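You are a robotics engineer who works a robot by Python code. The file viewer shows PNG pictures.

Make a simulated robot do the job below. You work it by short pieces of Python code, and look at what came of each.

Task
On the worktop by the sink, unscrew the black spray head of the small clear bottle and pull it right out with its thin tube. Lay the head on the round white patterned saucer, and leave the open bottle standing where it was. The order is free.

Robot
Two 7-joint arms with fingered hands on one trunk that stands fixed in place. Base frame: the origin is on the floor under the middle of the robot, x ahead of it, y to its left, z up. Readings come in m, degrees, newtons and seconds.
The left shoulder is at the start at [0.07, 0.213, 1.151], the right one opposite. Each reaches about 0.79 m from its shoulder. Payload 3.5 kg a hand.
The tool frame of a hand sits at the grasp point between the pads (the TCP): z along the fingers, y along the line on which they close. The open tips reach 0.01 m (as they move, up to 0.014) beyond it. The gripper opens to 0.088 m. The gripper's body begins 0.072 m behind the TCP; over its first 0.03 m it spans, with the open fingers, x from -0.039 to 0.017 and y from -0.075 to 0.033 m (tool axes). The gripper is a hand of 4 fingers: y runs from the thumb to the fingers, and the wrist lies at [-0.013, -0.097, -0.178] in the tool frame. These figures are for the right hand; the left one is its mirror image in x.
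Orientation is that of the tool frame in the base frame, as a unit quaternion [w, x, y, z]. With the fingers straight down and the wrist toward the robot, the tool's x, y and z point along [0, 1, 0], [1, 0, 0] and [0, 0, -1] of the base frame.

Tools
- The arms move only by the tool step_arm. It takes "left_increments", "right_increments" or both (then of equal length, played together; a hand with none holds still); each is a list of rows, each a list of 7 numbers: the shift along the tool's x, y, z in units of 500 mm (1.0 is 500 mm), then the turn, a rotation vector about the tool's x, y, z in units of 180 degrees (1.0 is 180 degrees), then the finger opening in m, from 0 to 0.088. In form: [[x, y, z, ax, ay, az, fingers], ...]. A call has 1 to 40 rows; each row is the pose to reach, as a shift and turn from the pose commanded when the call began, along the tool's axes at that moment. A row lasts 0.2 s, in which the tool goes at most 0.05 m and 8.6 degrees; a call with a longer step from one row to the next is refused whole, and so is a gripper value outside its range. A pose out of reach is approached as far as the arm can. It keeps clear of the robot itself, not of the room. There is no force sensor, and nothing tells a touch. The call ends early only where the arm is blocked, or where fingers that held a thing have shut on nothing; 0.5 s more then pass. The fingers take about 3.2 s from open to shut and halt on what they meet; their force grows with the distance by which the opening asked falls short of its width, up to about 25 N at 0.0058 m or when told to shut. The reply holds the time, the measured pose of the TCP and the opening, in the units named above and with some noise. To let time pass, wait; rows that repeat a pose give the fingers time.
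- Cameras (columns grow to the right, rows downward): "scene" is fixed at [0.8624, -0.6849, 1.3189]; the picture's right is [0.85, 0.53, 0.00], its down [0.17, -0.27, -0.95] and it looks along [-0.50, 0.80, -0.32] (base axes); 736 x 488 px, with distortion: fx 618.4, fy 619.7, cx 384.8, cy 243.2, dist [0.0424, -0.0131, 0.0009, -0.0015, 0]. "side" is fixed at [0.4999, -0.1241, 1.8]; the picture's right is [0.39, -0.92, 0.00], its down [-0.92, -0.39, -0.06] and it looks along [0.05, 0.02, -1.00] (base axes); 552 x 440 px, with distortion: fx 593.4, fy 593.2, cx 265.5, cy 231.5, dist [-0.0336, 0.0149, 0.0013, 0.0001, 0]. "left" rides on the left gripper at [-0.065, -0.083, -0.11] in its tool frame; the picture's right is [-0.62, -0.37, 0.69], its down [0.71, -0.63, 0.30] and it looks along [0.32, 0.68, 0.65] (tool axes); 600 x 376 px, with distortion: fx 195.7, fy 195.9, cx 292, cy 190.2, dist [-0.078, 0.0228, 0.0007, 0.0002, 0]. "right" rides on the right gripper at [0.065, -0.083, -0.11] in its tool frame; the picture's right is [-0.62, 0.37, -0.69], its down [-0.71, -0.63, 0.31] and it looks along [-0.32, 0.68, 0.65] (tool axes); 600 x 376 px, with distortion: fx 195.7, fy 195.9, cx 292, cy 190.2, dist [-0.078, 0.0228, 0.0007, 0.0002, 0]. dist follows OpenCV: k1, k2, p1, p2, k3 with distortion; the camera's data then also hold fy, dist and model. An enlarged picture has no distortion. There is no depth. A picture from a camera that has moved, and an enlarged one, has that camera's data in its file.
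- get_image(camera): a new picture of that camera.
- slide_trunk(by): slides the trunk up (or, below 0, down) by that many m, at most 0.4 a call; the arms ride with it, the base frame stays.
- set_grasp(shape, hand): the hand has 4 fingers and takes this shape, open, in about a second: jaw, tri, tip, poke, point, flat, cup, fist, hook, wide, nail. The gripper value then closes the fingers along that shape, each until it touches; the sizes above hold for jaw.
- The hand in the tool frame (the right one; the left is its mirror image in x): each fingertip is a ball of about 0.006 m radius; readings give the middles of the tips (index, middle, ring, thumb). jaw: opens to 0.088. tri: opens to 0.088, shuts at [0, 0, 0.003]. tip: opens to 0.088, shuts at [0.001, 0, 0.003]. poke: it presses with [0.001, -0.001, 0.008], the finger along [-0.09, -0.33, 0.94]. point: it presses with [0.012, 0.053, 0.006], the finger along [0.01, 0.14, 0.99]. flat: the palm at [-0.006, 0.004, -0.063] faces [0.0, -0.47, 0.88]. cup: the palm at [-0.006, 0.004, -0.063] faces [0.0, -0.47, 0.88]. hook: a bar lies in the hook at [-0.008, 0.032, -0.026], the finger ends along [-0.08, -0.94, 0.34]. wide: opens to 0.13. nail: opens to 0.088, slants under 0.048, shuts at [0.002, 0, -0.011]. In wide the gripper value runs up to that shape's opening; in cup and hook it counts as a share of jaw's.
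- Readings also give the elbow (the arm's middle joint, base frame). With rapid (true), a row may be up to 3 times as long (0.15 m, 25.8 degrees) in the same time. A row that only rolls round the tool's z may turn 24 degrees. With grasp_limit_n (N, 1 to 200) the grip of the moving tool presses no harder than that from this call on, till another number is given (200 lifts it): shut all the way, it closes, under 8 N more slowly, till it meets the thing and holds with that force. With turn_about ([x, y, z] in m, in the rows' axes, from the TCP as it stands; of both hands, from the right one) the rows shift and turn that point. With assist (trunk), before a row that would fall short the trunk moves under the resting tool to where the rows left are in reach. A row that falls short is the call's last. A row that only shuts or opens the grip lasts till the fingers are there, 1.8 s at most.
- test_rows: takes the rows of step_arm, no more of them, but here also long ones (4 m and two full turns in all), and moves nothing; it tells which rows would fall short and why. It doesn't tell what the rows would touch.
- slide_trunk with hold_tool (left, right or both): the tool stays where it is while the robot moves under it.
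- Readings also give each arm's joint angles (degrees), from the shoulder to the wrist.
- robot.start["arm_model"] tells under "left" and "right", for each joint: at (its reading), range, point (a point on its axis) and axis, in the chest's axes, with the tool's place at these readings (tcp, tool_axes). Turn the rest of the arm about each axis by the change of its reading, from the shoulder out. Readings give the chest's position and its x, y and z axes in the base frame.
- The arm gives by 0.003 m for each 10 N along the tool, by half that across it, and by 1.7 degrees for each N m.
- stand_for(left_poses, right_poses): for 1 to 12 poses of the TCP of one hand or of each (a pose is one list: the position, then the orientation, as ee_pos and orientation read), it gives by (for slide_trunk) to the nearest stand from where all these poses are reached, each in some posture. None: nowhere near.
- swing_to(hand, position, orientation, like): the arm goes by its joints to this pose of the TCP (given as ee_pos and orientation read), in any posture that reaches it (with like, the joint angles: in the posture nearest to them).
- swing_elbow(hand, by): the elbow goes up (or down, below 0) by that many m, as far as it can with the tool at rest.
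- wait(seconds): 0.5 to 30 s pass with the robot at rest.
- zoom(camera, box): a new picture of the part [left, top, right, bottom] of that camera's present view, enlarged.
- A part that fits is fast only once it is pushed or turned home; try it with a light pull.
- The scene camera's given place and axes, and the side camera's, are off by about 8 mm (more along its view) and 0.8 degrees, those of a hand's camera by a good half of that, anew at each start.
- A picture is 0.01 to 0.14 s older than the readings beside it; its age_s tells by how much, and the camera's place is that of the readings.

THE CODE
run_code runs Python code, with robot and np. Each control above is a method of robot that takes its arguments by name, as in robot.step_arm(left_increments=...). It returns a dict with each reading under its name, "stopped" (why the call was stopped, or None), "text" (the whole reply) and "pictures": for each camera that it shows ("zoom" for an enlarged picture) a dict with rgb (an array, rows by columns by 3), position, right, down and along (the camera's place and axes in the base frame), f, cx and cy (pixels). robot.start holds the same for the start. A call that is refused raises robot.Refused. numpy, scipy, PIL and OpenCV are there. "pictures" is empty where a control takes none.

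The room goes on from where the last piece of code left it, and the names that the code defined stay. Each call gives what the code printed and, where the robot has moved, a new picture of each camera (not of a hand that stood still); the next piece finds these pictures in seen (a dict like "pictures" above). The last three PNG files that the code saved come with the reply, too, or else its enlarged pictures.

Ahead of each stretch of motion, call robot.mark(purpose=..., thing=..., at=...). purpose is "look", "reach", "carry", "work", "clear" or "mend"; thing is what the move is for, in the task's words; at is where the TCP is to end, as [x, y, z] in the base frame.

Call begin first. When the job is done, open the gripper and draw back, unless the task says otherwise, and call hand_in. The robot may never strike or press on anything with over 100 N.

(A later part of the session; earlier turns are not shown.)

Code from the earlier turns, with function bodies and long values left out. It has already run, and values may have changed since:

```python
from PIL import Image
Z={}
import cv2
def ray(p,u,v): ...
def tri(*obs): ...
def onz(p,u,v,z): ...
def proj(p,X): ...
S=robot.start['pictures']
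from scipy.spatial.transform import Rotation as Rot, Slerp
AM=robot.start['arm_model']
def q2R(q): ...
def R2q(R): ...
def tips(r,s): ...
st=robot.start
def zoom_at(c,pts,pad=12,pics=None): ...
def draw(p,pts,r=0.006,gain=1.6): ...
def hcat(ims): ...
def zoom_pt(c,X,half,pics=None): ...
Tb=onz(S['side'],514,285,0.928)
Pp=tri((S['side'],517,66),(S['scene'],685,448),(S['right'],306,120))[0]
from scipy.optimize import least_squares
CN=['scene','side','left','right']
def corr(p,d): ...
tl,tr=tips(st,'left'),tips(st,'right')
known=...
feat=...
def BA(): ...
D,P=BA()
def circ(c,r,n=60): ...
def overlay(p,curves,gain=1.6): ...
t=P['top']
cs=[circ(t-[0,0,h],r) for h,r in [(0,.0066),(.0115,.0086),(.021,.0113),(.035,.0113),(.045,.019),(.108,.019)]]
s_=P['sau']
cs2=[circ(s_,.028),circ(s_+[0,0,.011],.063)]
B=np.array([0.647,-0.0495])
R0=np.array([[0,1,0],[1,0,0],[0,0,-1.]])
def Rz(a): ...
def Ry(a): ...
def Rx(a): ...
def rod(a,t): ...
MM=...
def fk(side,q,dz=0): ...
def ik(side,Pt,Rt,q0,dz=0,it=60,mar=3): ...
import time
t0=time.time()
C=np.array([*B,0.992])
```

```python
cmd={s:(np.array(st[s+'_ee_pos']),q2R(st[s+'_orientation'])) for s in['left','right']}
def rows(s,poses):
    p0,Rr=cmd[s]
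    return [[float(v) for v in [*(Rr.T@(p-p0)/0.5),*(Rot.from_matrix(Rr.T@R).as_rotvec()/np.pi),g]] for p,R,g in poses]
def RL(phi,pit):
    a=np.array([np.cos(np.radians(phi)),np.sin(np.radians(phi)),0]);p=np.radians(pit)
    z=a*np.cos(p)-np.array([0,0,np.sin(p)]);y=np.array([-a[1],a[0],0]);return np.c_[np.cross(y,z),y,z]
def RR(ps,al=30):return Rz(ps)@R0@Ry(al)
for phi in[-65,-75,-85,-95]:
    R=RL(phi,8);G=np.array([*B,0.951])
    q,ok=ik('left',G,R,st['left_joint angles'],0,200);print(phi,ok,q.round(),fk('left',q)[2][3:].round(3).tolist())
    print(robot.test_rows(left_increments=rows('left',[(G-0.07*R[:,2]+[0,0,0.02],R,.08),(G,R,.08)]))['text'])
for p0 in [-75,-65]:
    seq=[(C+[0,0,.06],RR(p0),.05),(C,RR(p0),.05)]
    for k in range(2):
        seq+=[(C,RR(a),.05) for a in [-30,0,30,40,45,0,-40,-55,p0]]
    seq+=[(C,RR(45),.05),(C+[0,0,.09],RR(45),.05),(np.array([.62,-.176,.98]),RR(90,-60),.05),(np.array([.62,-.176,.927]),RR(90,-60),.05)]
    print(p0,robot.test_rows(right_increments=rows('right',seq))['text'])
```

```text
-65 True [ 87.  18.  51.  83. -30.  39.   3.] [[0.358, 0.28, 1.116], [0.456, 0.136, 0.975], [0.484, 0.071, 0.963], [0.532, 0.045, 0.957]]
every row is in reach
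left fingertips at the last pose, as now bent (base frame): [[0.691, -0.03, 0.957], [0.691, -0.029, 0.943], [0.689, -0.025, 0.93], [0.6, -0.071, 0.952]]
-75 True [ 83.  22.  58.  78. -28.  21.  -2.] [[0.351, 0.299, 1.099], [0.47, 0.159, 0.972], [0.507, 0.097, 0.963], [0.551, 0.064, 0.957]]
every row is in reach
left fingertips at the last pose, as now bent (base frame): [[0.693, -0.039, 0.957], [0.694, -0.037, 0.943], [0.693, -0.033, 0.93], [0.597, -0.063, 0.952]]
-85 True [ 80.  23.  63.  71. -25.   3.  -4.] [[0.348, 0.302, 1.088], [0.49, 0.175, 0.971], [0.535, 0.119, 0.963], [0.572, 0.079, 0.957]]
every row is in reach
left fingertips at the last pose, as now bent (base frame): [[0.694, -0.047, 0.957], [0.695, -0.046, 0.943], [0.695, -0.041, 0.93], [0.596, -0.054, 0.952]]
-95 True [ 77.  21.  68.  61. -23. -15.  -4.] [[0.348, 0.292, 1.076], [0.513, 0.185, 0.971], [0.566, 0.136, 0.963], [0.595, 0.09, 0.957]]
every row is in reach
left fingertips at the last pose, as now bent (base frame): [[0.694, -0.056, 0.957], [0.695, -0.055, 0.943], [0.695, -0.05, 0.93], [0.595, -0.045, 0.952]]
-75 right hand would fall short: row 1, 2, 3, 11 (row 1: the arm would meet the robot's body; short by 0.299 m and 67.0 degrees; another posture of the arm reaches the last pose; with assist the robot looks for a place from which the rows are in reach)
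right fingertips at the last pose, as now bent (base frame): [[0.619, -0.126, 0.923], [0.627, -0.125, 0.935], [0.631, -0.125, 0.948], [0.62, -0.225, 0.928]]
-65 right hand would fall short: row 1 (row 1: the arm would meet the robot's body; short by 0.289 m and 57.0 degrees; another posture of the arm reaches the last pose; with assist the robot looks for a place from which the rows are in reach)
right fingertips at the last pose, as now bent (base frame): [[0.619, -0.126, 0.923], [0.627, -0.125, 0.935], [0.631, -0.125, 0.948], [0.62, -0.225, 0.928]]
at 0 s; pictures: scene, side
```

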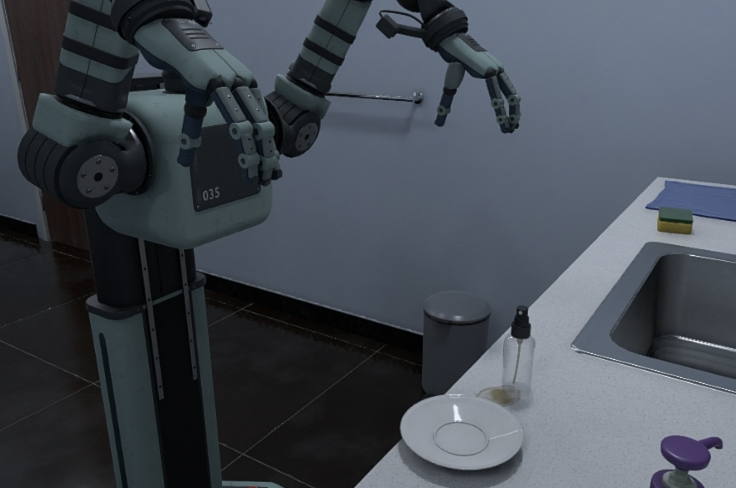

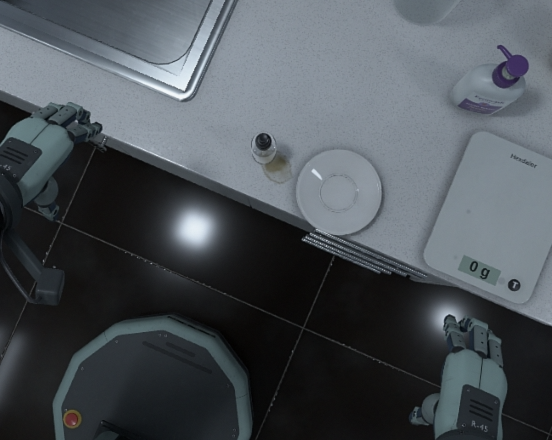

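```python
robot.mark(purpose='reach',thing='black spray head',at=[0.647,-0.0495,0.992])
r=robot.set_grasp(shape='tri',hand='right');print(r['text'])
def sm(t):t=np.clip(t,0,1);return t*t*(3-2*t)
def slerp(Ra,Rb,t):return Ra@Rot.from_rotvec(t*Rot.from_matrix(Ra.T@Rb).as_rotvec()).as_matrix()
pa,Ra=cmd['right']
for p0 in[-70,-65,-60]:
  for pw in[2,3]:
    pb=C+[0,0,.06]
    seq=[(pa+(pb-pa)*t,RR(p0*t**pw,30*t),.05) for t in np.linspace(0,1,16)[1:]]+[(C,RR(p0),.05)]+[(C,RR(a),.05) for a in[-30,0,45,50,0,-40,p0]]
    print(p0,pw,robot.test_rows(right_increments=rows('right',seq))['text'].split('\n')[0])
```

```text
clock: 0.9
left_ee_pos: [0.5057, 0.1006, 1.198]
left_orientation: [0.0, 0.707, 0.707, 0.0]
left_gripper_width: 0.0876
left_shape: jaw
left_fingertips: [[-0.0045, 0.0484, 0.002], [0.0093, 0.0504, 0.003], [0.0225, 0.0495, -0.0002], [-0.0001, -0.0501, 0.001]]
left_joint angles: [156.5, 17.5, 54.8, 96.3, 61.6, -25.1, -13.7]
left_elbow: [0.1994, 0.278, 1.4096]
right_ee_pos: [0.4659, -0.3151, 1.2119]
right_orientation: [-0.001, 0.707, 0.707, -0.001]
right_gripper_width: 0.0862
right_shape: tri
right_fingertips: [[0.0068, 0.0489, 0.0014], [-0.007, 0.0496, 0.0035], [-0.0211, -0.0056, -0.0438], [-0.0008, -0.0501, 0.0011]]
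right_joint angles: [165.0, -15.8, -52.8, 102.8, -57.4, -30.1, 6.4]
right_elbow: [0.1614, -0.155, 1.4263]
trunk travel left (down, up): [-0.714, 0.126]
chest position: [0.0041, -0.0003, 1.1512]
chest axes: [[1.0, 0.0001, -0.0025], [-0.0001, 1.0, 0.0002], [0.0025, -0.0002, 1.0]]
-70 2 right hand would fall short: row 10 (row 10: the arm would meet the robot's body; short by 0.024 m and 6.0 degrees; another posture of the arm reaches the last pose; with assist the robot looks for a place from which the rows are in reach)
-70 3 right hand would fall short: row 11 (row 11: the arm would meet the robot's body; short by 0.012 m and 4.0 degrees; another posture of the arm reaches the last pose; with assist the robot looks for a place from which the rows are in reach)
-65 2 right hand would fall short: row 11 (row 11: the arm would meet the robot's body; short by 0.023 m and 6.0 degrees; another posture of the arm reaches the last pose; with assist the robot looks for a place from which the rows are in reach)
-65 3 right hand would fall short: row 12 (row 12: the arm would meet the robot's body; short by 0.022 m and 7.0 degrees; another posture of the arm reaches the last pose; with assist the robot looks for a place from which the rows are in reach)
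-60 2 right hand would fall short: row 12 (row 12: the arm would meet the robot's body; short by 0.023 m and 6.0 degrees; another posture of the arm reaches the last pose; with assist the robot looks for a place from which the rows are in reach)
-60 3 right hand would fall short: row 13 (row 13: the arm would meet the robot's body; short by 0.016 m and 6.0 degrees; another posture of the arm reaches the last pose; with assist the robot looks for a place from which the rows are in reach)
at 1 s; pictures: scene, side
```

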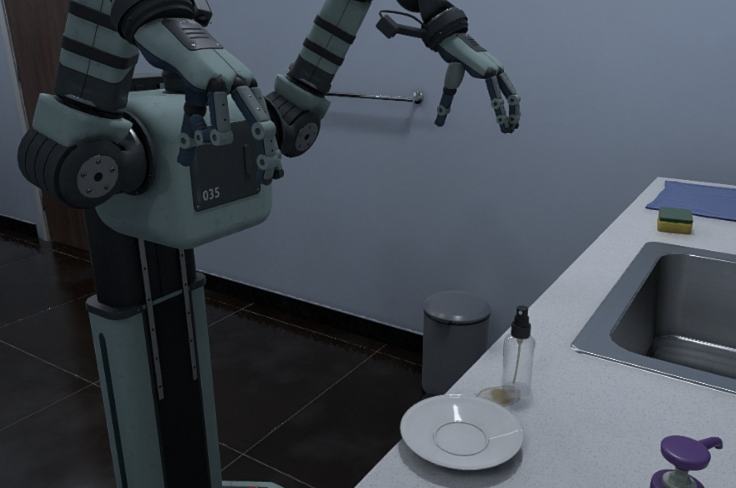

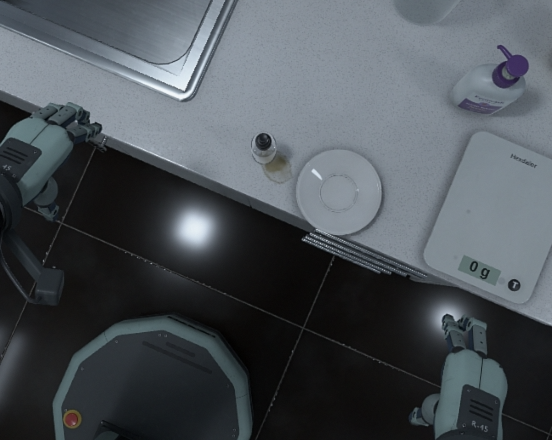

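```python
S2=dict(S);S2.update(seen)
p=corr(zoom_at('scene',tips(r,'right'),25),D['scene'])
Pr,Rr=np.array(r['right_ee_pos']),q2R(r['right_orientation'])
p2=corr(zoom_at('right',tips(r,'right'),15),D['right'])
grid=[np.array([Pr+Rr@[-0.022,y,z] for y in(-0.02,0.05)]) for z in(-0.015,-0.03)]
im1=overlay(p,grid);im2=draw(p2,tips(r,'right'))
Image.fromarray(hcat([im1,im2])).save('a.png')
```

```text
at 1 s; pictures: a.png
```

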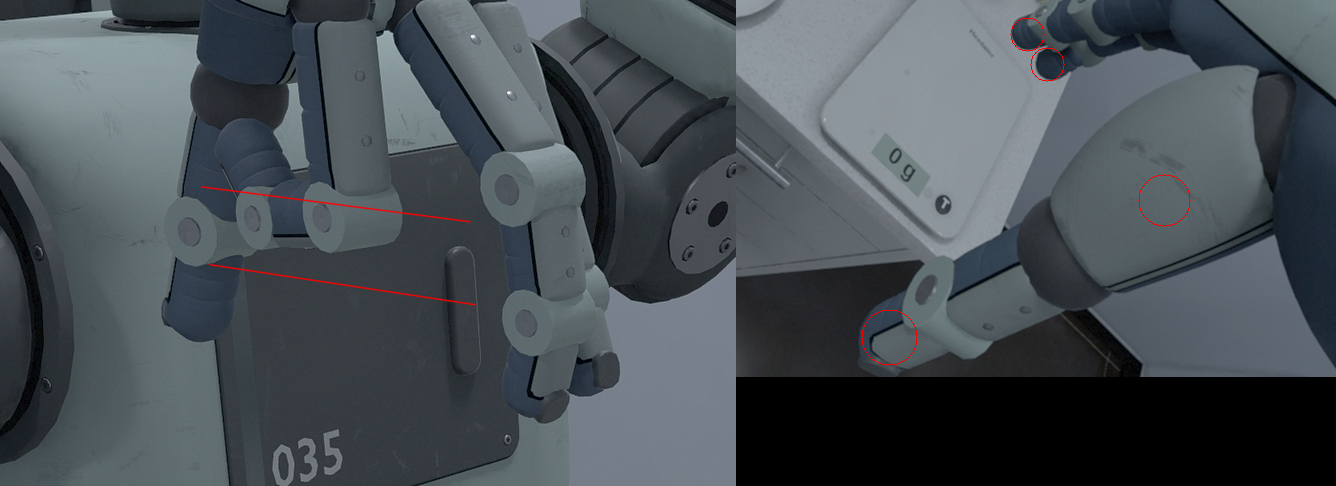

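```python
robot.mark(purpose='reach',thing='small clear bottle',at=[0.647,-0.047,0.951])
r=robot.set_grasp(shape='tri',hand='left');print(r['left_fingertips'],r['left_ee_pos'],r['right_ee_pos'])
def bez(ps,t):
    ps=[np.array(p,float) for p in ps]
    while len(ps)>1:ps=[a+(b-a)*t for a,b in zip(ps,ps[1:])]
    return ps[0]
def chk(s,poses):
    pp=[cmd[s]]+[(p,R) for p,R,g in poses]
    return max(np.linalg.norm(b[0]-a[0]) for a,b in zip(pp,pp[1:])),max(np.degrees(Rot.from_matrix(a[1].T@b[1]).magnitude()) for a,b in zip(pp,pp[1:]))
def show(r):
    print('stopped',r['stopped'],'clock',r['clock'])
    for s in['left','right']:
        print(s,r[s+'_ee_pos'],'err mm',((np.array(r[s+'_ee_pos'])-cmd[s][0])*1e3).round(1),'deg',np.degrees(Rot.from_matrix(q2R(r[s+'_orientation'])@cmd[s][1].T).as_rotvec()).round(2),'w',r[s+'_gripper_width'],r[s+'_fingertips'],r[s+'_joint angles'])
def go(left=None,right=None,test=False,quiet=False,**kw):
    global last
    a={}
    if left:a['left_increments']=rows('left',left)
    if right:a['right_increments']=rows('right',right)
    if test:return robot.test_rows(**a)['text']
    r=robot.step_arm(**a,**kw);last=r
    if left:cmd['left']=(np.array(left[-1][0]),left[-1][1])
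    if right:cmd['right']=(np.array(right[-1][0]),right[-1][1])
    if r['stopped'] or 'short' in r['text']:print(r['text'])
    if not quiet:show(r)
    return r
RLg=RL(-88,10);GL=np.array([*B,0.951])-RLg@[0,0,0.003]
pl,Rl=cmd['left'];pa,Ra=cmd['right']
N=22;ts=np.linspace(0,1,N+1)[1:]
Lp=[(bez([pl,pl+[0.07,0,-0.11],GL-0.13*RLg[:,2],GL],sm(t)),slerp(Rl,RLg,sm(t/0.75)),0.086-0.016*sm(t)) for t in ts]
AL=30;PS0=-65
def GR(c,ps,al=None):
    R=RR(ps,AL if al is None else al);return np.array(c)-R@[0,0,0.003],R
Cc=np.array([*B,0.9905]);ph=GR(Cc+[0,0,0.055],PS0)[0]
Rp=[(bez([pa,pa+[0.1,0.1,-0.03],ph+[0,-0.01,0.05],ph],sm(t)),RR(PS0*sm((t-0.3)/0.7),AL*sm(t)),0.086-0.041*sm(t)) for t in ts]
print(chk('left',Lp),chk('right',Rp))
print(go(Lp,Rp,test=True))
for p,R,g in Lp[::2]:print(p,(p+R@[0.013,-0.097,-0.178]),(p+R@[0.039,0,-0.03]))
```

```text
[[-0.0066, 0.0489, 0.0024], [0.007, 0.0506, 0.003], [0.0203, -0.0069, -0.0424], [-0.0001, -0.0501, 0.001]] [0.5058, 0.1006, 1.1979] [0.4659, -0.3151, 1.2119]
(np.float64(0.02358701027497026), np.float64(7.251813699151619)) (np.float64(0.029424758121537584), np.float64(6.579371517453409))
every row is in reach
left fingertips at the last pose, as now bent (base frame): [[0.694, -0.047, 0.959], [0.695, -0.046, 0.945], [0.637, -0.001, 0.939], [0.595, -0.048, 0.953]]
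right fingertips at the last pose, as now bent (base frame): [[0.672, -0.091, 1.051], [0.662, -0.096, 1.043], [0.605, -0.061, 1.08], [0.624, -0.004, 1.048]]
[0.5073 0.1003 1.1962] [0.4105 0.1161 1.3741] [0.5073 0.1398 1.2256]
[0.5166 0.1001 1.1814] [0.4194 0.1346 1.3564] [0.5165 0.1425 1.2064]
[0.5333 0.0991 1.1548] [0.4353 0.1648 1.3202] [0.5329 0.1454 1.1716]
[0.5548 0.0958 1.1198] [0.4558 0.1974 1.2652] [0.5542 0.1447 1.1254]
[0.5784 0.0884 1.0807] [0.4781 0.2224 1.1957] [0.5775 0.1371 1.074 ]
[0.601  0.0749 1.0421] [0.4995 0.2319 1.1214] [0.5999 0.1206 1.0239]
[0.6201 0.0544 1.0082] [0.5176 0.2236 1.0544] [0.6188 0.0955 0.9813]
[0.6338 0.0278 0.9821] [0.5308 0.2013 1.006 ] [0.6326 0.0652 0.9501]
[ 0.6421 -0.0015  0.965 ] [0.5389 0.1725 0.9831] [0.6408 0.0348 0.9318]
[ 0.6457 -0.0279  0.9556] [0.5426 0.1461 0.9738] [0.6445 0.0084 0.9225]
[ 0.6468 -0.0443  0.9519] [0.5437 0.1298 0.97  ] [ 0.6455 -0.008   0.9187]
at 2 s; pictures: scene, side
```

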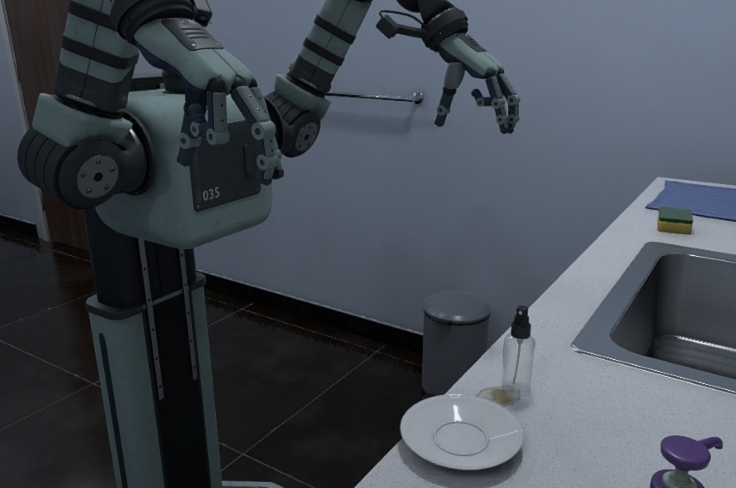

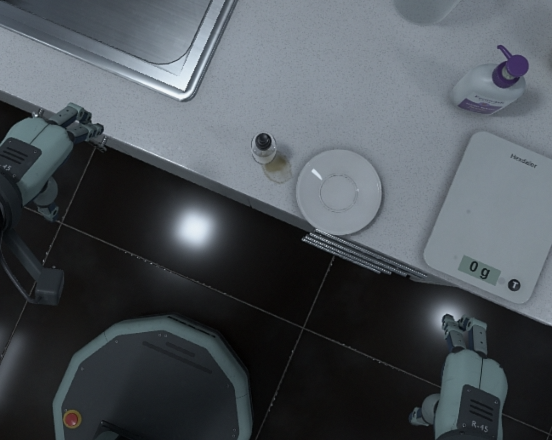

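```python
robot.mark(purpose='reach',thing='small clear bottle',at=[float(v) for v in GL])
r=go(Lp,Rp)
def model(b=None,dz=0):
    b=B if b is None else b
    t=np.array([*b,1.0184])
    return [circ(t-[0,0,h-(dz if h<.04 else 0)],r) for h,r in [(0,.0066),(.0215,.0113),(.035,.0113),(.108,.0185)]]
def look(X,cams=('scene','left','right','side'),size=0.07,mod=None,tp=True,name='v'):
    global V
    V={};ims=[]
    for c in cams:
        p=robot.get_image(camera=c)['pictures'][c];pc=corr(p,D[c])
        half=size*p['f']/np.linalg.norm(X-p['position'])
        uv=proj(pc,X);H,W=p['rgb'].shape[:2]
        b=[max(0,uv[0]-half),max(0,uv[1]-half),min(W,uv[0]+half),min(H,uv[1]+half)]
        try:z=corr(robot.zoom(camera=c,box=[int(x) for x in b])['pictures']['zoom'],D[c])
        except Exception as e:print(c,e);continue
        V[c]=z
        im=overlay(z,mod or [])
        if tp:
            for s in['left','right']:
                for T in tips(last,s)[[0,1,3]]:
                    if (T-z['position'])@z['along']>0.02:
                        u=proj(z,T);cv2.circle(im,(int(round(u[0])),int(round(u[1]))),int(0.006*z['f']/((T-z['position'])@z['along'])),(255,255,0),1)
        ims.append(im)
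    for i in range(0,len(ims),2):Image.fromarray(hcat(ims[i:i+2])).save(f'{name}{i//2}.png')
look(np.array([*B,0.98]),size=0.08,mod=model())
```

```text
stopped None clock 7.8
left [0.6443, -0.0464, 0.9529] err mm [-2.6  0.1  1.4] deg [ 0.33 -0.17  0.05] w 0.0694 [[-0.0068, 0.0409, 0.0033], [0.0067, 0.0412, 0.0025], [0.0205, -0.0055, -0.0453], [0.0004, -0.0405, 0.0031]] [80.8, 23.9, 64.9, 71.6, -22.0, -0.8, -6.0]
right [0.6441, -0.0497, 1.0497] err mm [-1.5  0.4  1.6] deg [ 0.09 -0.02  0.13] w 0.0449 [[0.0079, 0.0287, 0.0029], [-0.0071, 0.0282, 0.0029], [-0.0206, -0.0057, -0.0455], [-0.0003, -0.0292, 0.0013]] [132.5, -17.0, 32.4, 72.5, 56.3, -16.8, 67.8]
at 8 s; pictures: scene, right, left, side, v0.png, v1.png
```

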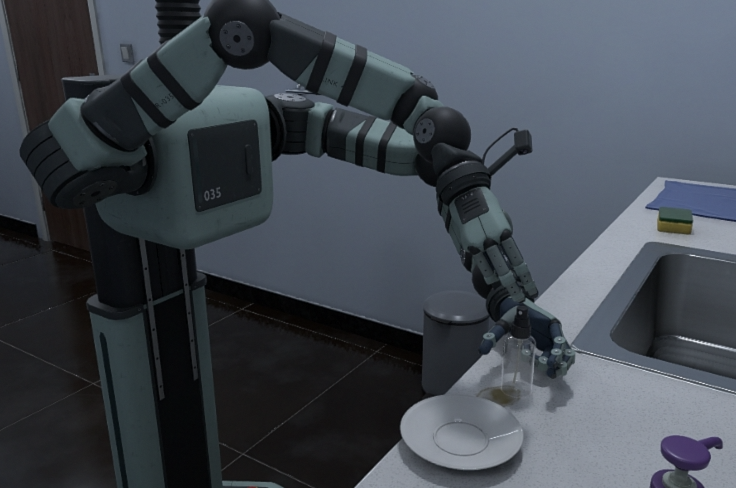

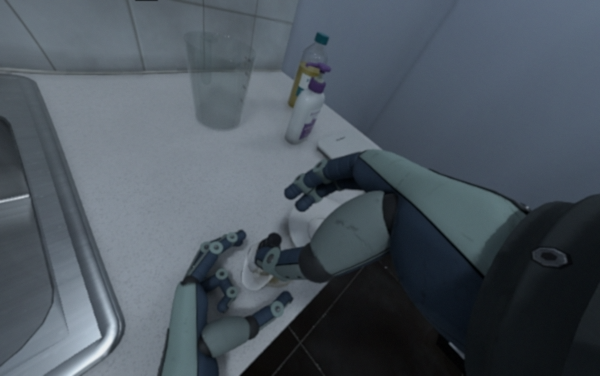

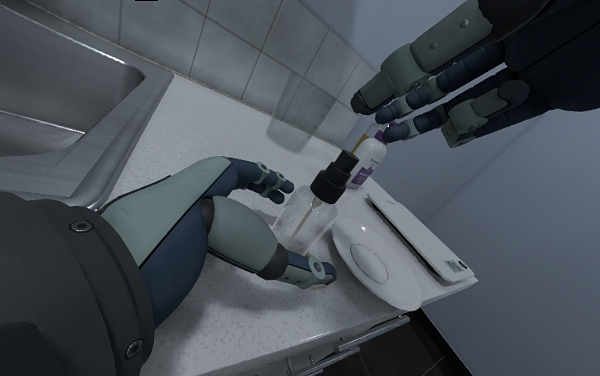

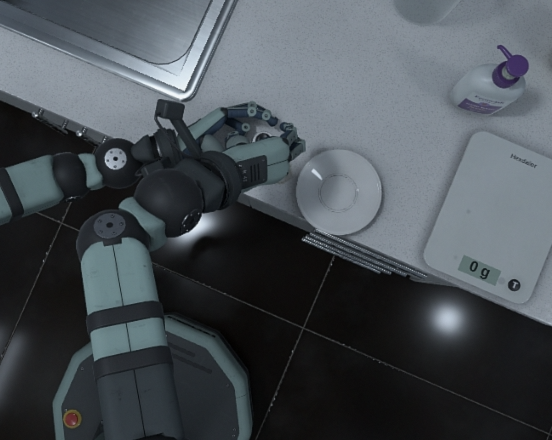

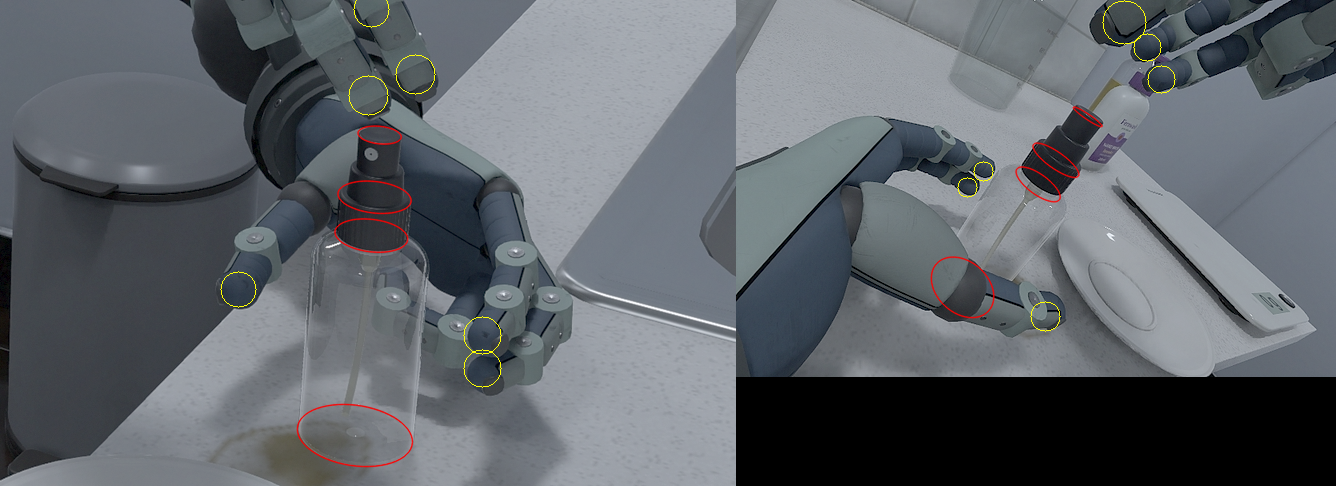

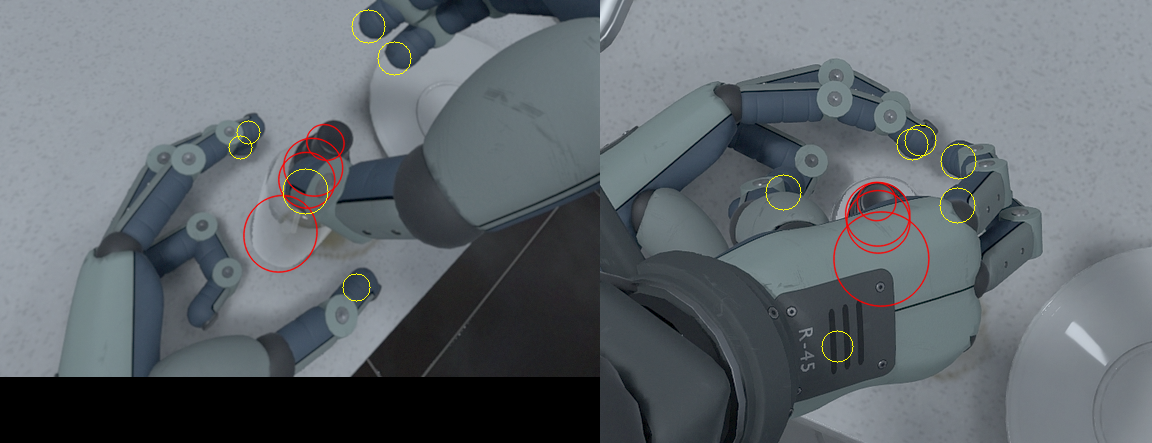

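```python
g=robot.get_image(camera='left');print(g['text']);print(g['pictures']['left']['position'],seen['left']['position'], cmd['left'][0]+cmd['left'][1]@[-0.065,-0.083,-0.11])
print(last['text'])
print(go(right=[(*GR(Cc,PS0),.04)]+[(*GR(Cc,a),.04) for a in[-70,-40,0,30,45,50,55,0,-40,-60,-70]],test=True))
```

```text
taken
[0.5589 0.0473 1.0377] [0.5589 0.0473 1.0377] [0.5606 0.0475 1.0346]
clock: 7.8
left_ee_pos: [0.6443, -0.0464, 0.9529]
left_orientation: [0.462, 0.534, 0.552, -0.444]
left_gripper_width: 0.0694
left_shape: tri
left_fingertips: [[-0.0068, 0.0409, 0.0033], [0.0067, 0.0412, 0.0025], [0.0205, -0.0055, -0.0453], [0.0004, -0.0405, 0.0031]]
left_joint angles: [80.8, 23.9, 64.9, 71.6, -22.0, -0.8, -6.0]
left_elbow: [0.3443, 0.3086, 1.0942]
right_ee_pos: [0.6441, -0.0497, 1.0497]
right_orientation: [-0.057, 0.943, 0.21, 0.253]
right_gripper_width: 0.0449
right_shape: tri
right_fingertips: [[0.0079, 0.0287, 0.0029], [-0.0071, 0.0282, 0.0029], [-0.0206, -0.0057, -0.0455], [-0.0003, -0.0292, 0.0013]]
right_joint angles: [132.5, -17.0, 32.4, 72.5, 56.3, -16.8, 67.8]
right_elbow: [0.2919, -0.1117, 1.3217]
left joints allow a turn about the tool's z of: [40.0, -100.0]
right joints allow a turn about the tool's z of: [0.0, -210.0]
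trunk travel left (down, up): [-0.714, 0.126]
chest position: [0.0046, 0.0016, 1.151]
chest axes: [[1.0, 0.0, -0.0038], [0.0, 1.0, -0.0006], [0.0038, 0.0006, 1.0]]
right hand would fall short: row 8 (row 8: the arm is stretched; short by 0.001 m and 4.0 degrees; another posture of the arm reaches the last pose; with assist the robot looks for a place from which the rows are in reach)
right fingertips at the last pose, as now bent (base frame): [[0.663, -0.072, 0.996], [0.65, -0.077, 0.988], [0.604, -0.057, 1.024], [0.636, -0.021, 0.993]]
at 8 s; pictures: scene, side
```

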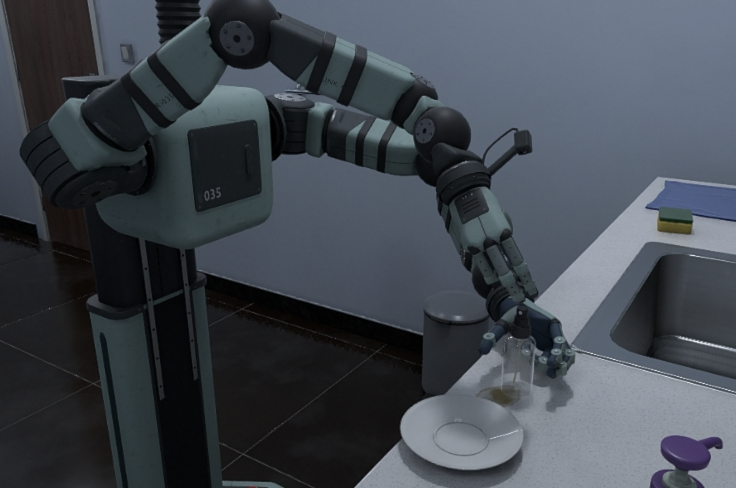

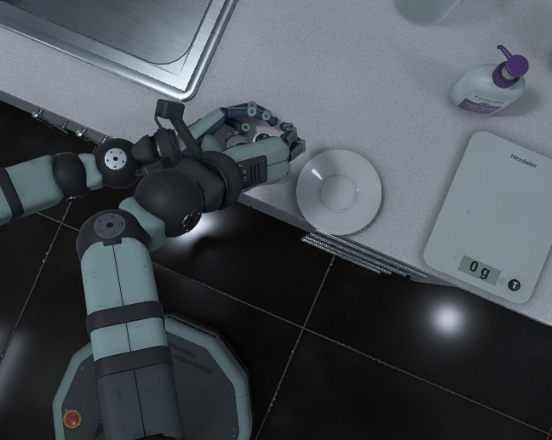

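```python
robot.mark(purpose='reach',thing='small clear bottle',at=[float(v) for v in GL])
p0,Rl0=cmd['left'];d=np.array([0.0024,-0.0003,-0.001])
r=go(left=[(p0+d*min(1,(i+1)/2),Rl0,g) for i,g in enumerate([.064,.058,.053,.048,.043,0.0])])
look(np.array([*B,0.98]),size=0.07,mod=model())
```

```text
stopped None clock 10.9
left [0.6477, -0.0467, 0.9516] err mm [-1.6  0.1  1.1] deg [ 0.33 -0.17  0.05] w 0.0257 [[-0.0072, 0.021, 0.0026], [0.0084, 0.0196, 0.0029], [0.0205, -0.0071, -0.0514], [-0.0004, -0.0213, 0.0023]] [80.6, 23.4, 65.0, 70.5, -22.0, -1.3, -5.7]
right [0.6444, -0.0492, 1.0494] err mm [-1.2  0.9  1.3] deg [ 0.09 -0.02  0.13] w 0.0449 [[0.0079, 0.0287, 0.0029], [-0.0071, 0.0282, 0.0029], [-0.0206, -0.0057, -0.0455], [-0.0003, -0.0292, 0.0013]] [132.4, -17.1, 32.4, 72.4, 56.4, -16.9, 67.8]
at 11 s; pictures: scene, left, side, v0.png, v1.png
```

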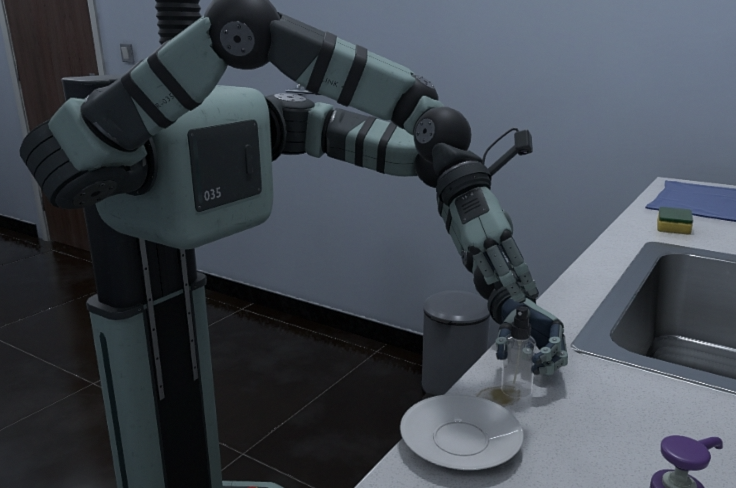

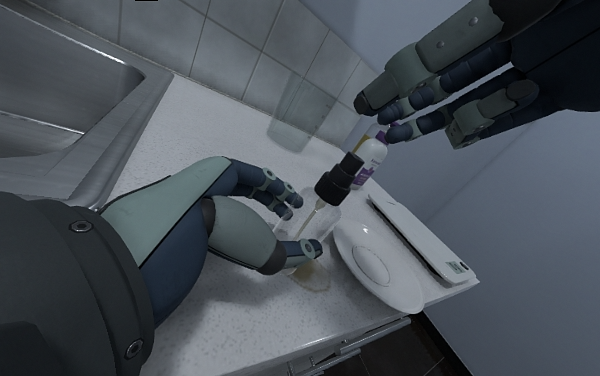

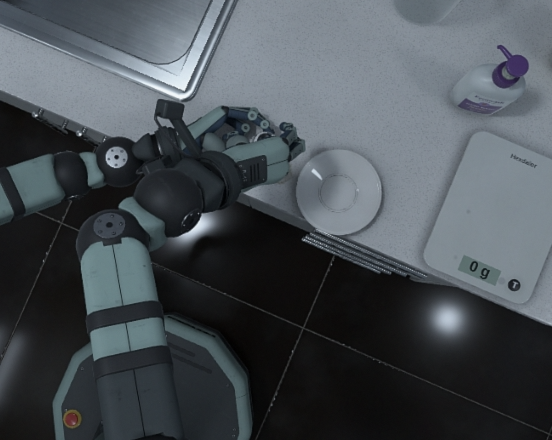

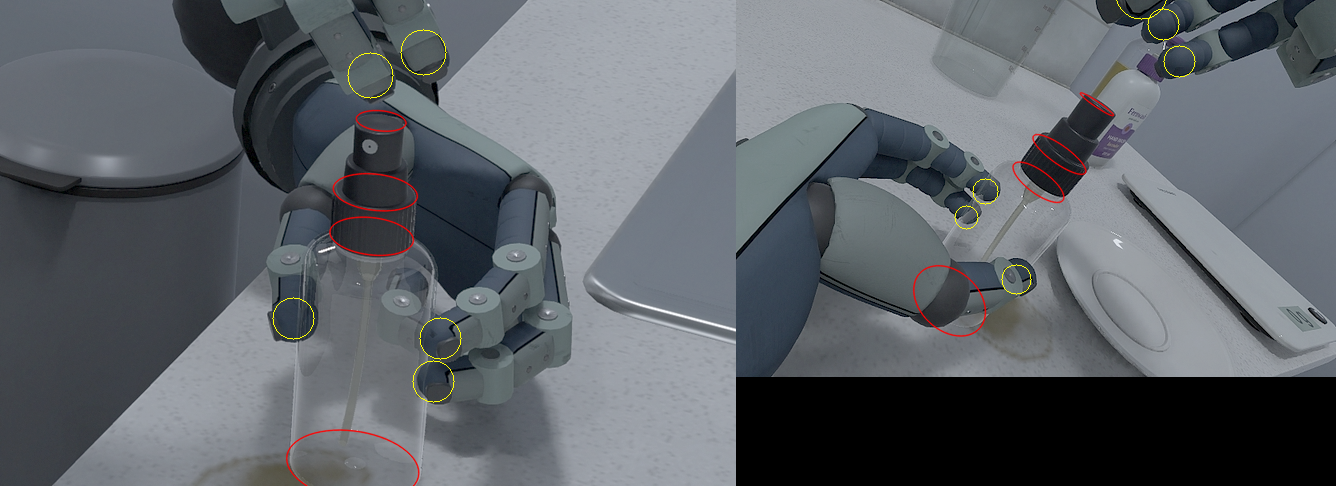

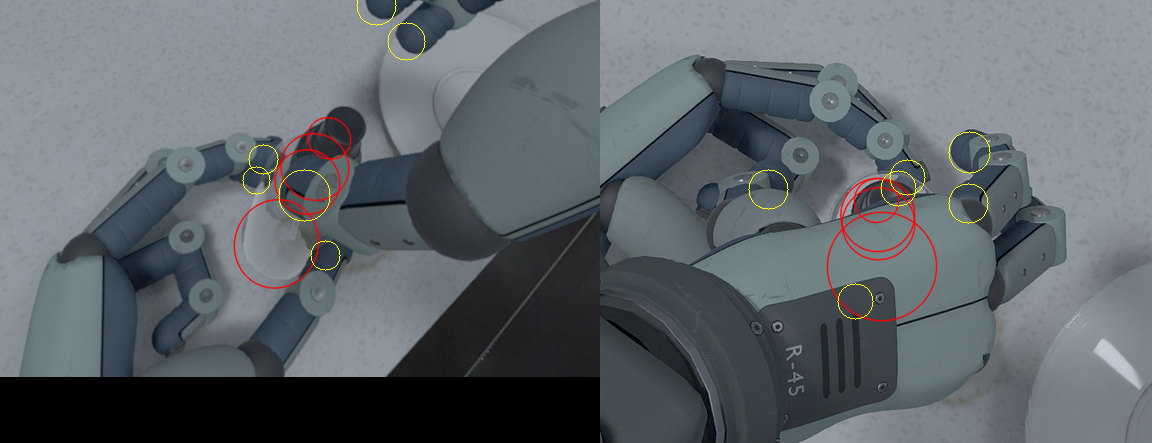

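```python
look(np.array([*B,0.962]),cams=('scene','left'),size=0.055,mod=model(),name='w')
V1=dict(V)
look(np.array([*B,0.955]),cams=('scene','left','right','side'),size=0.03,mod=[circ([*B,.952],.0185)],tp=False)
print(tips(last,'left'))
```

```text
[[ 0.6688 -0.0498  0.9583]
 [ 0.6674 -0.0473  0.9429]
 [ 0.6387  0.0073  0.9406]
 [ 0.6265 -0.0498  0.9515]]
at 11 s; pictures: w0.png, v0.png, v1.png
```

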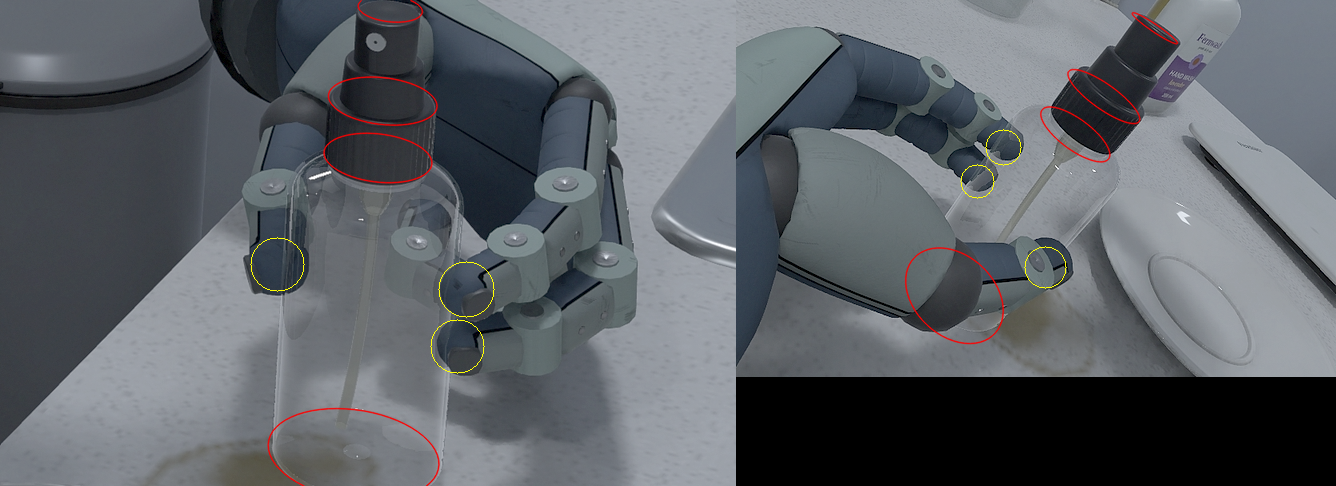

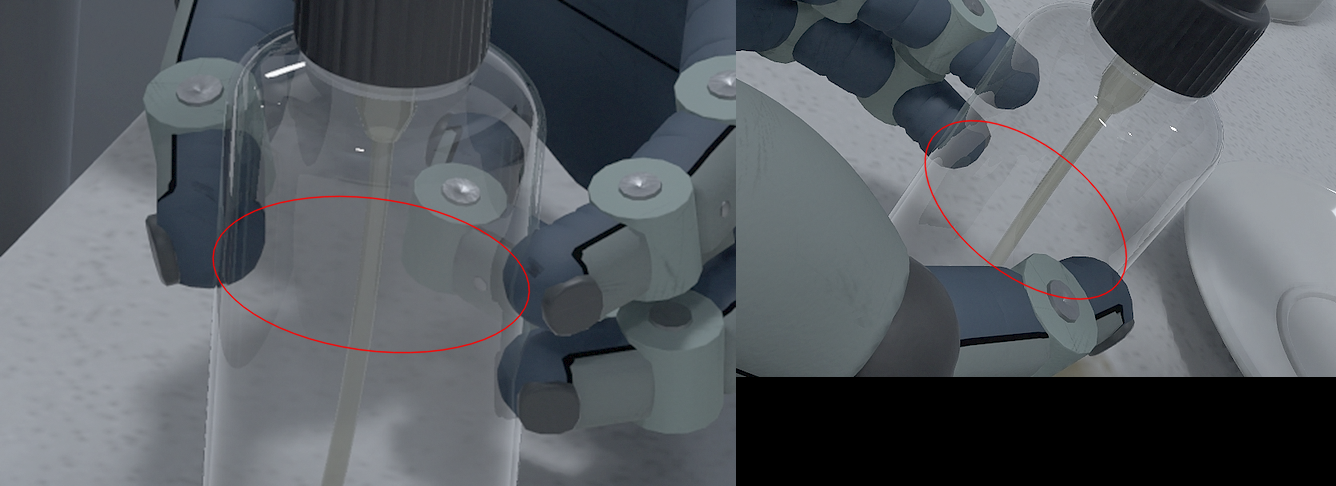

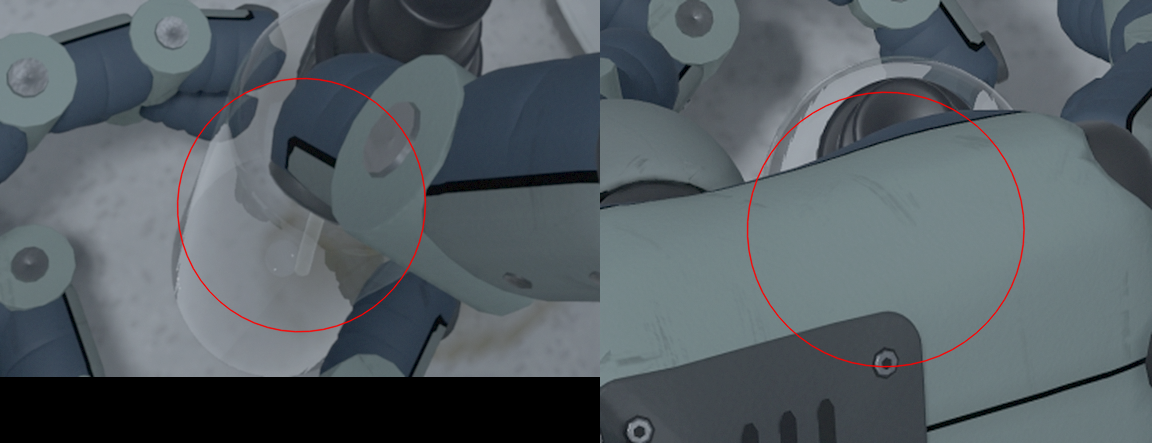

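```python
B1=np.array([0.6475,-0.0515])
look(np.array([*B1,1.0]),cams=('scene','left'),size=0.025,mod=model(B1)[:3],tp=False)
print(tri((V1['scene'],387,12),(V1['left'],421,28)),tri((V1['scene'],380,157),(V1['left'],345,131)))
V0={k:v for k,v in V.items()}
Image.fromarray(hcat([draw(V[c],[],gain=2) for c in V])).save('ref.png')
```

```text
(array([ 0.6472, -0.051 ,  1.0183]), [array([-0.0002, -0.0001, -0.0002]), array([0.0002, 0.0001, 0.0002])]) (array([ 0.6478, -0.0513,  0.9843]), [array([0.0003, 0.0002, 0.0002]), array([-0.0003, -0.0002, -0.0002])])
at 11 s; pictures: v0.png, ref.png
```

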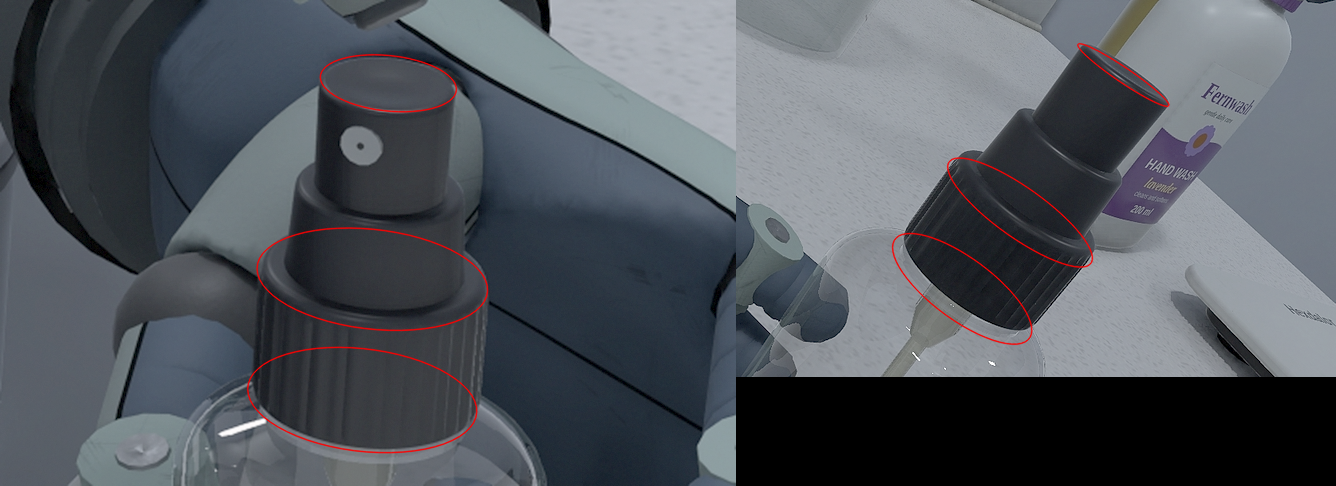

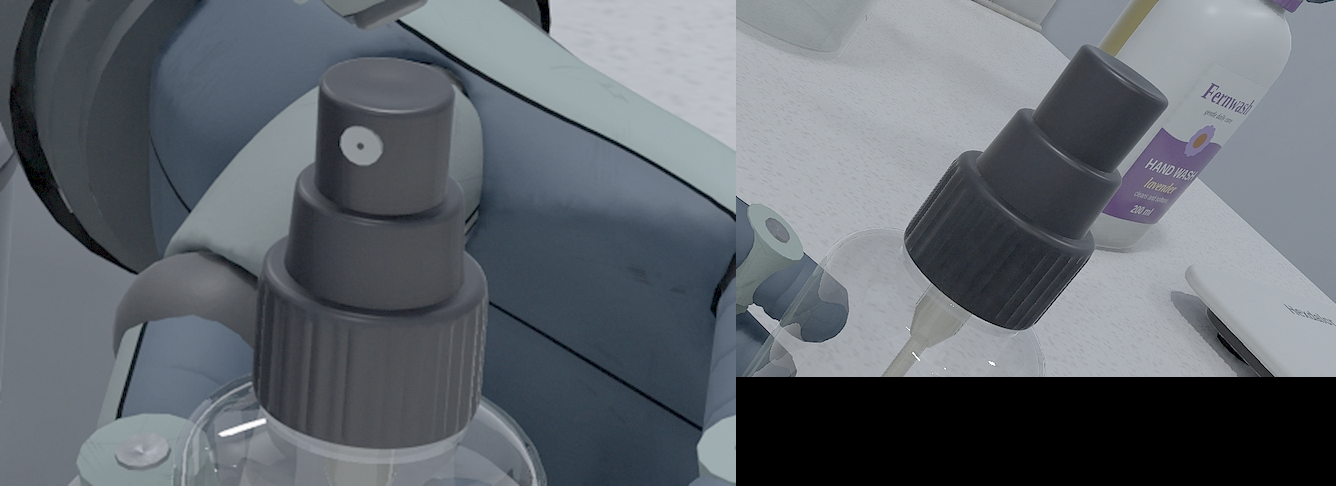

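```python
Cc=np.array([*B1,0.9905]);off=np.array([0.0013,-0.0006,-0.0014])
robot.mark(purpose='reach',thing='black spray head',at=[float(v) for v in GR(Cc,-70)[0]])
c0=np.array([*B,0.9905+0.055])
seq=[(*GR(c0+(Cc+off-c0)*sm(t),-65-5*sm(t)),0.045-0.009*sm(t)) for t in np.linspace(0,1,7)[1:]]
r=go(right=seq)
def gc(r):return np.array(r['right_ee_pos'])+q2R(r['right_orientation'])@[0,0,0.003]
print(gc(r),tips(r,'right'))
look(Cc,cams=('scene','left'),size=0.04,mod=model(B1)[:3])
```

```text
stopped None clock 12.4
left [0.6476, -0.0468, 0.9515] err mm [-1.7  0.   1. ] deg [ 0.33 -0.17  0.05] w 0.0251 [[-0.0072, 0.021, 0.0026], [0.0084, 0.0196, 0.0029], [0.0208, -0.0041, -0.055], [-0.0004, -0.0213, 0.0023]] [80.6, 23.4, 65.0, 70.5, -22.0, -1.3, -5.8]
right [0.6461, -0.0526, 0.9926] err mm [-1.3  0.   0.9] deg [ 0.16  0.04 -0.17] w 0.0365 [[0.0068, 0.0232, 0.0036], [-0.007, 0.0235, 0.0029], [-0.0206, -0.0057, -0.0455], [0.0002, -0.0258, 0.0013]] [121.6, -17.8, 35.3, 66.2, 64.1, -11.1, 69.5]
[ 0.6475 -0.0521  0.99  ] [[ 0.6612 -0.0718  0.9928]
 [ 0.6497 -0.0763  0.9865]
 [ 0.606  -0.0611  1.0217]
 [ 0.6381 -0.028   0.9916]]
at 12 s; pictures: scene, right, side, v0.png
```

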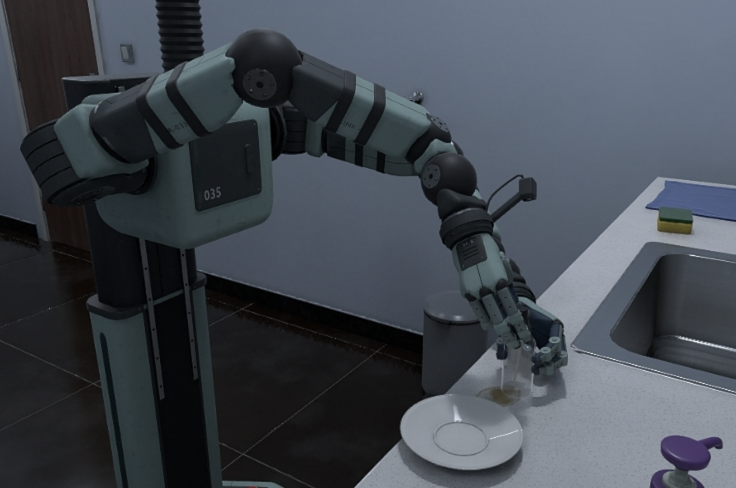

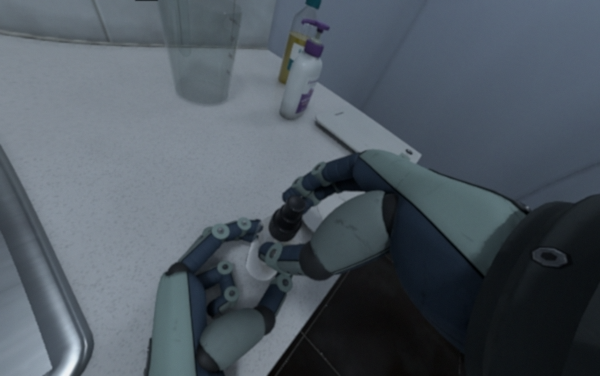

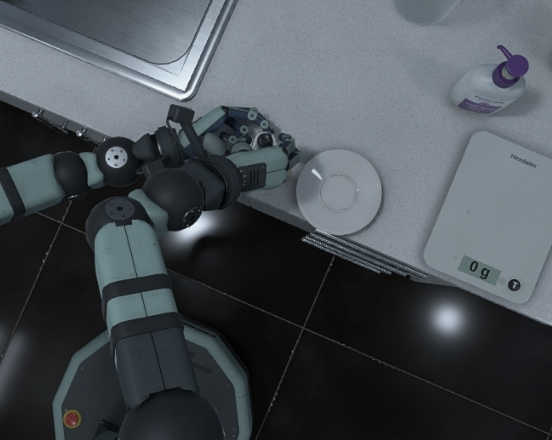

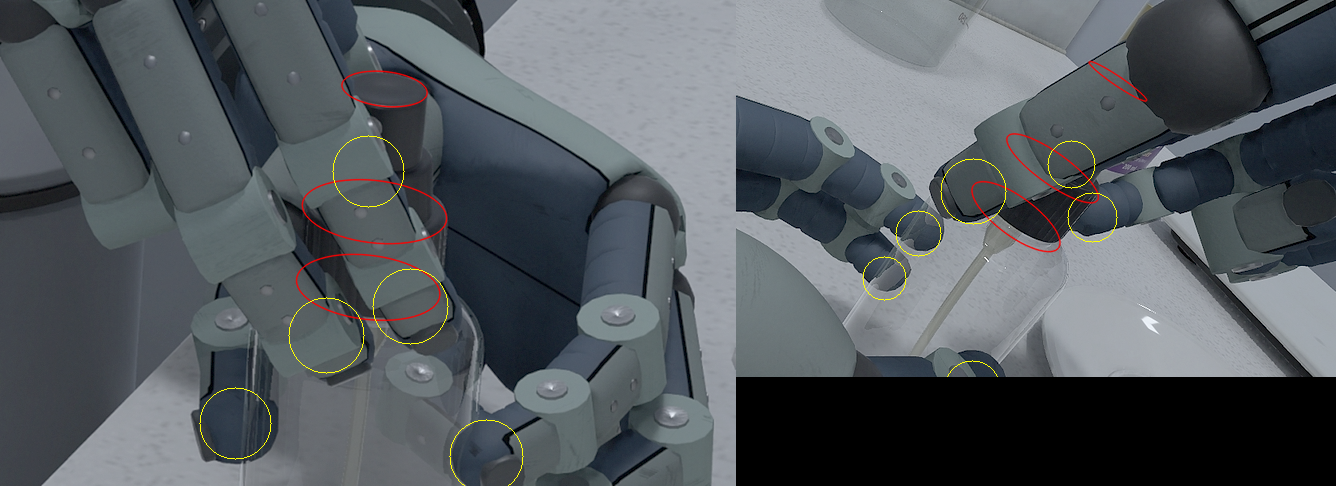

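```python
off=np.array([0.0013,-0.0002,-0.0006])
r=go(right=[(*GR(Cc+off,-70),0.03),(*GR(Cc+off,-70),0.0)])
print(gc(r),tips(r,'right'))
look(Cc,size=0.04,mod=model(B1)[:3])
```

```text
stopped None clock 14.5
left [0.6473, -0.0468, 0.9518] err mm [-2.   0.   1.3] deg [ 0.28 -0.23 -0.01] w 0.0248 [[-0.0072, 0.021, 0.0026], [0.0084, 0.0196, 0.0029], [0.0208, -0.0041, -0.055], [-0.0008, -0.0219, 0.0028]] [80.5, 23.4, 65.0, 70.5, -22.1, -1.3, -5.9]
right [0.648, -0.0513, 0.9945] err mm [0.6 0.9 2. ] deg [-0.05  0.   -0.23] w 0.014 [[0.0086, 0.012, 0.0022], [-0.0079, 0.0151, 0.0029], [-0.0208, -0.0061, -0.0509], [0.0008, -0.0127, 0.0014]] [121.6, -18.1, 35.2, 65.8, 64.3, -11.3, 69.3]
[ 0.6494 -0.0508  0.9919] [[ 0.6601 -0.0597  0.9969]
 [ 0.648  -0.0673  0.9881]
 [ 0.605  -0.0602  1.0282]
 [ 0.645  -0.0389  0.9937]]
at 14 s; pictures: scene, right, side, v0.png, v1.png
```

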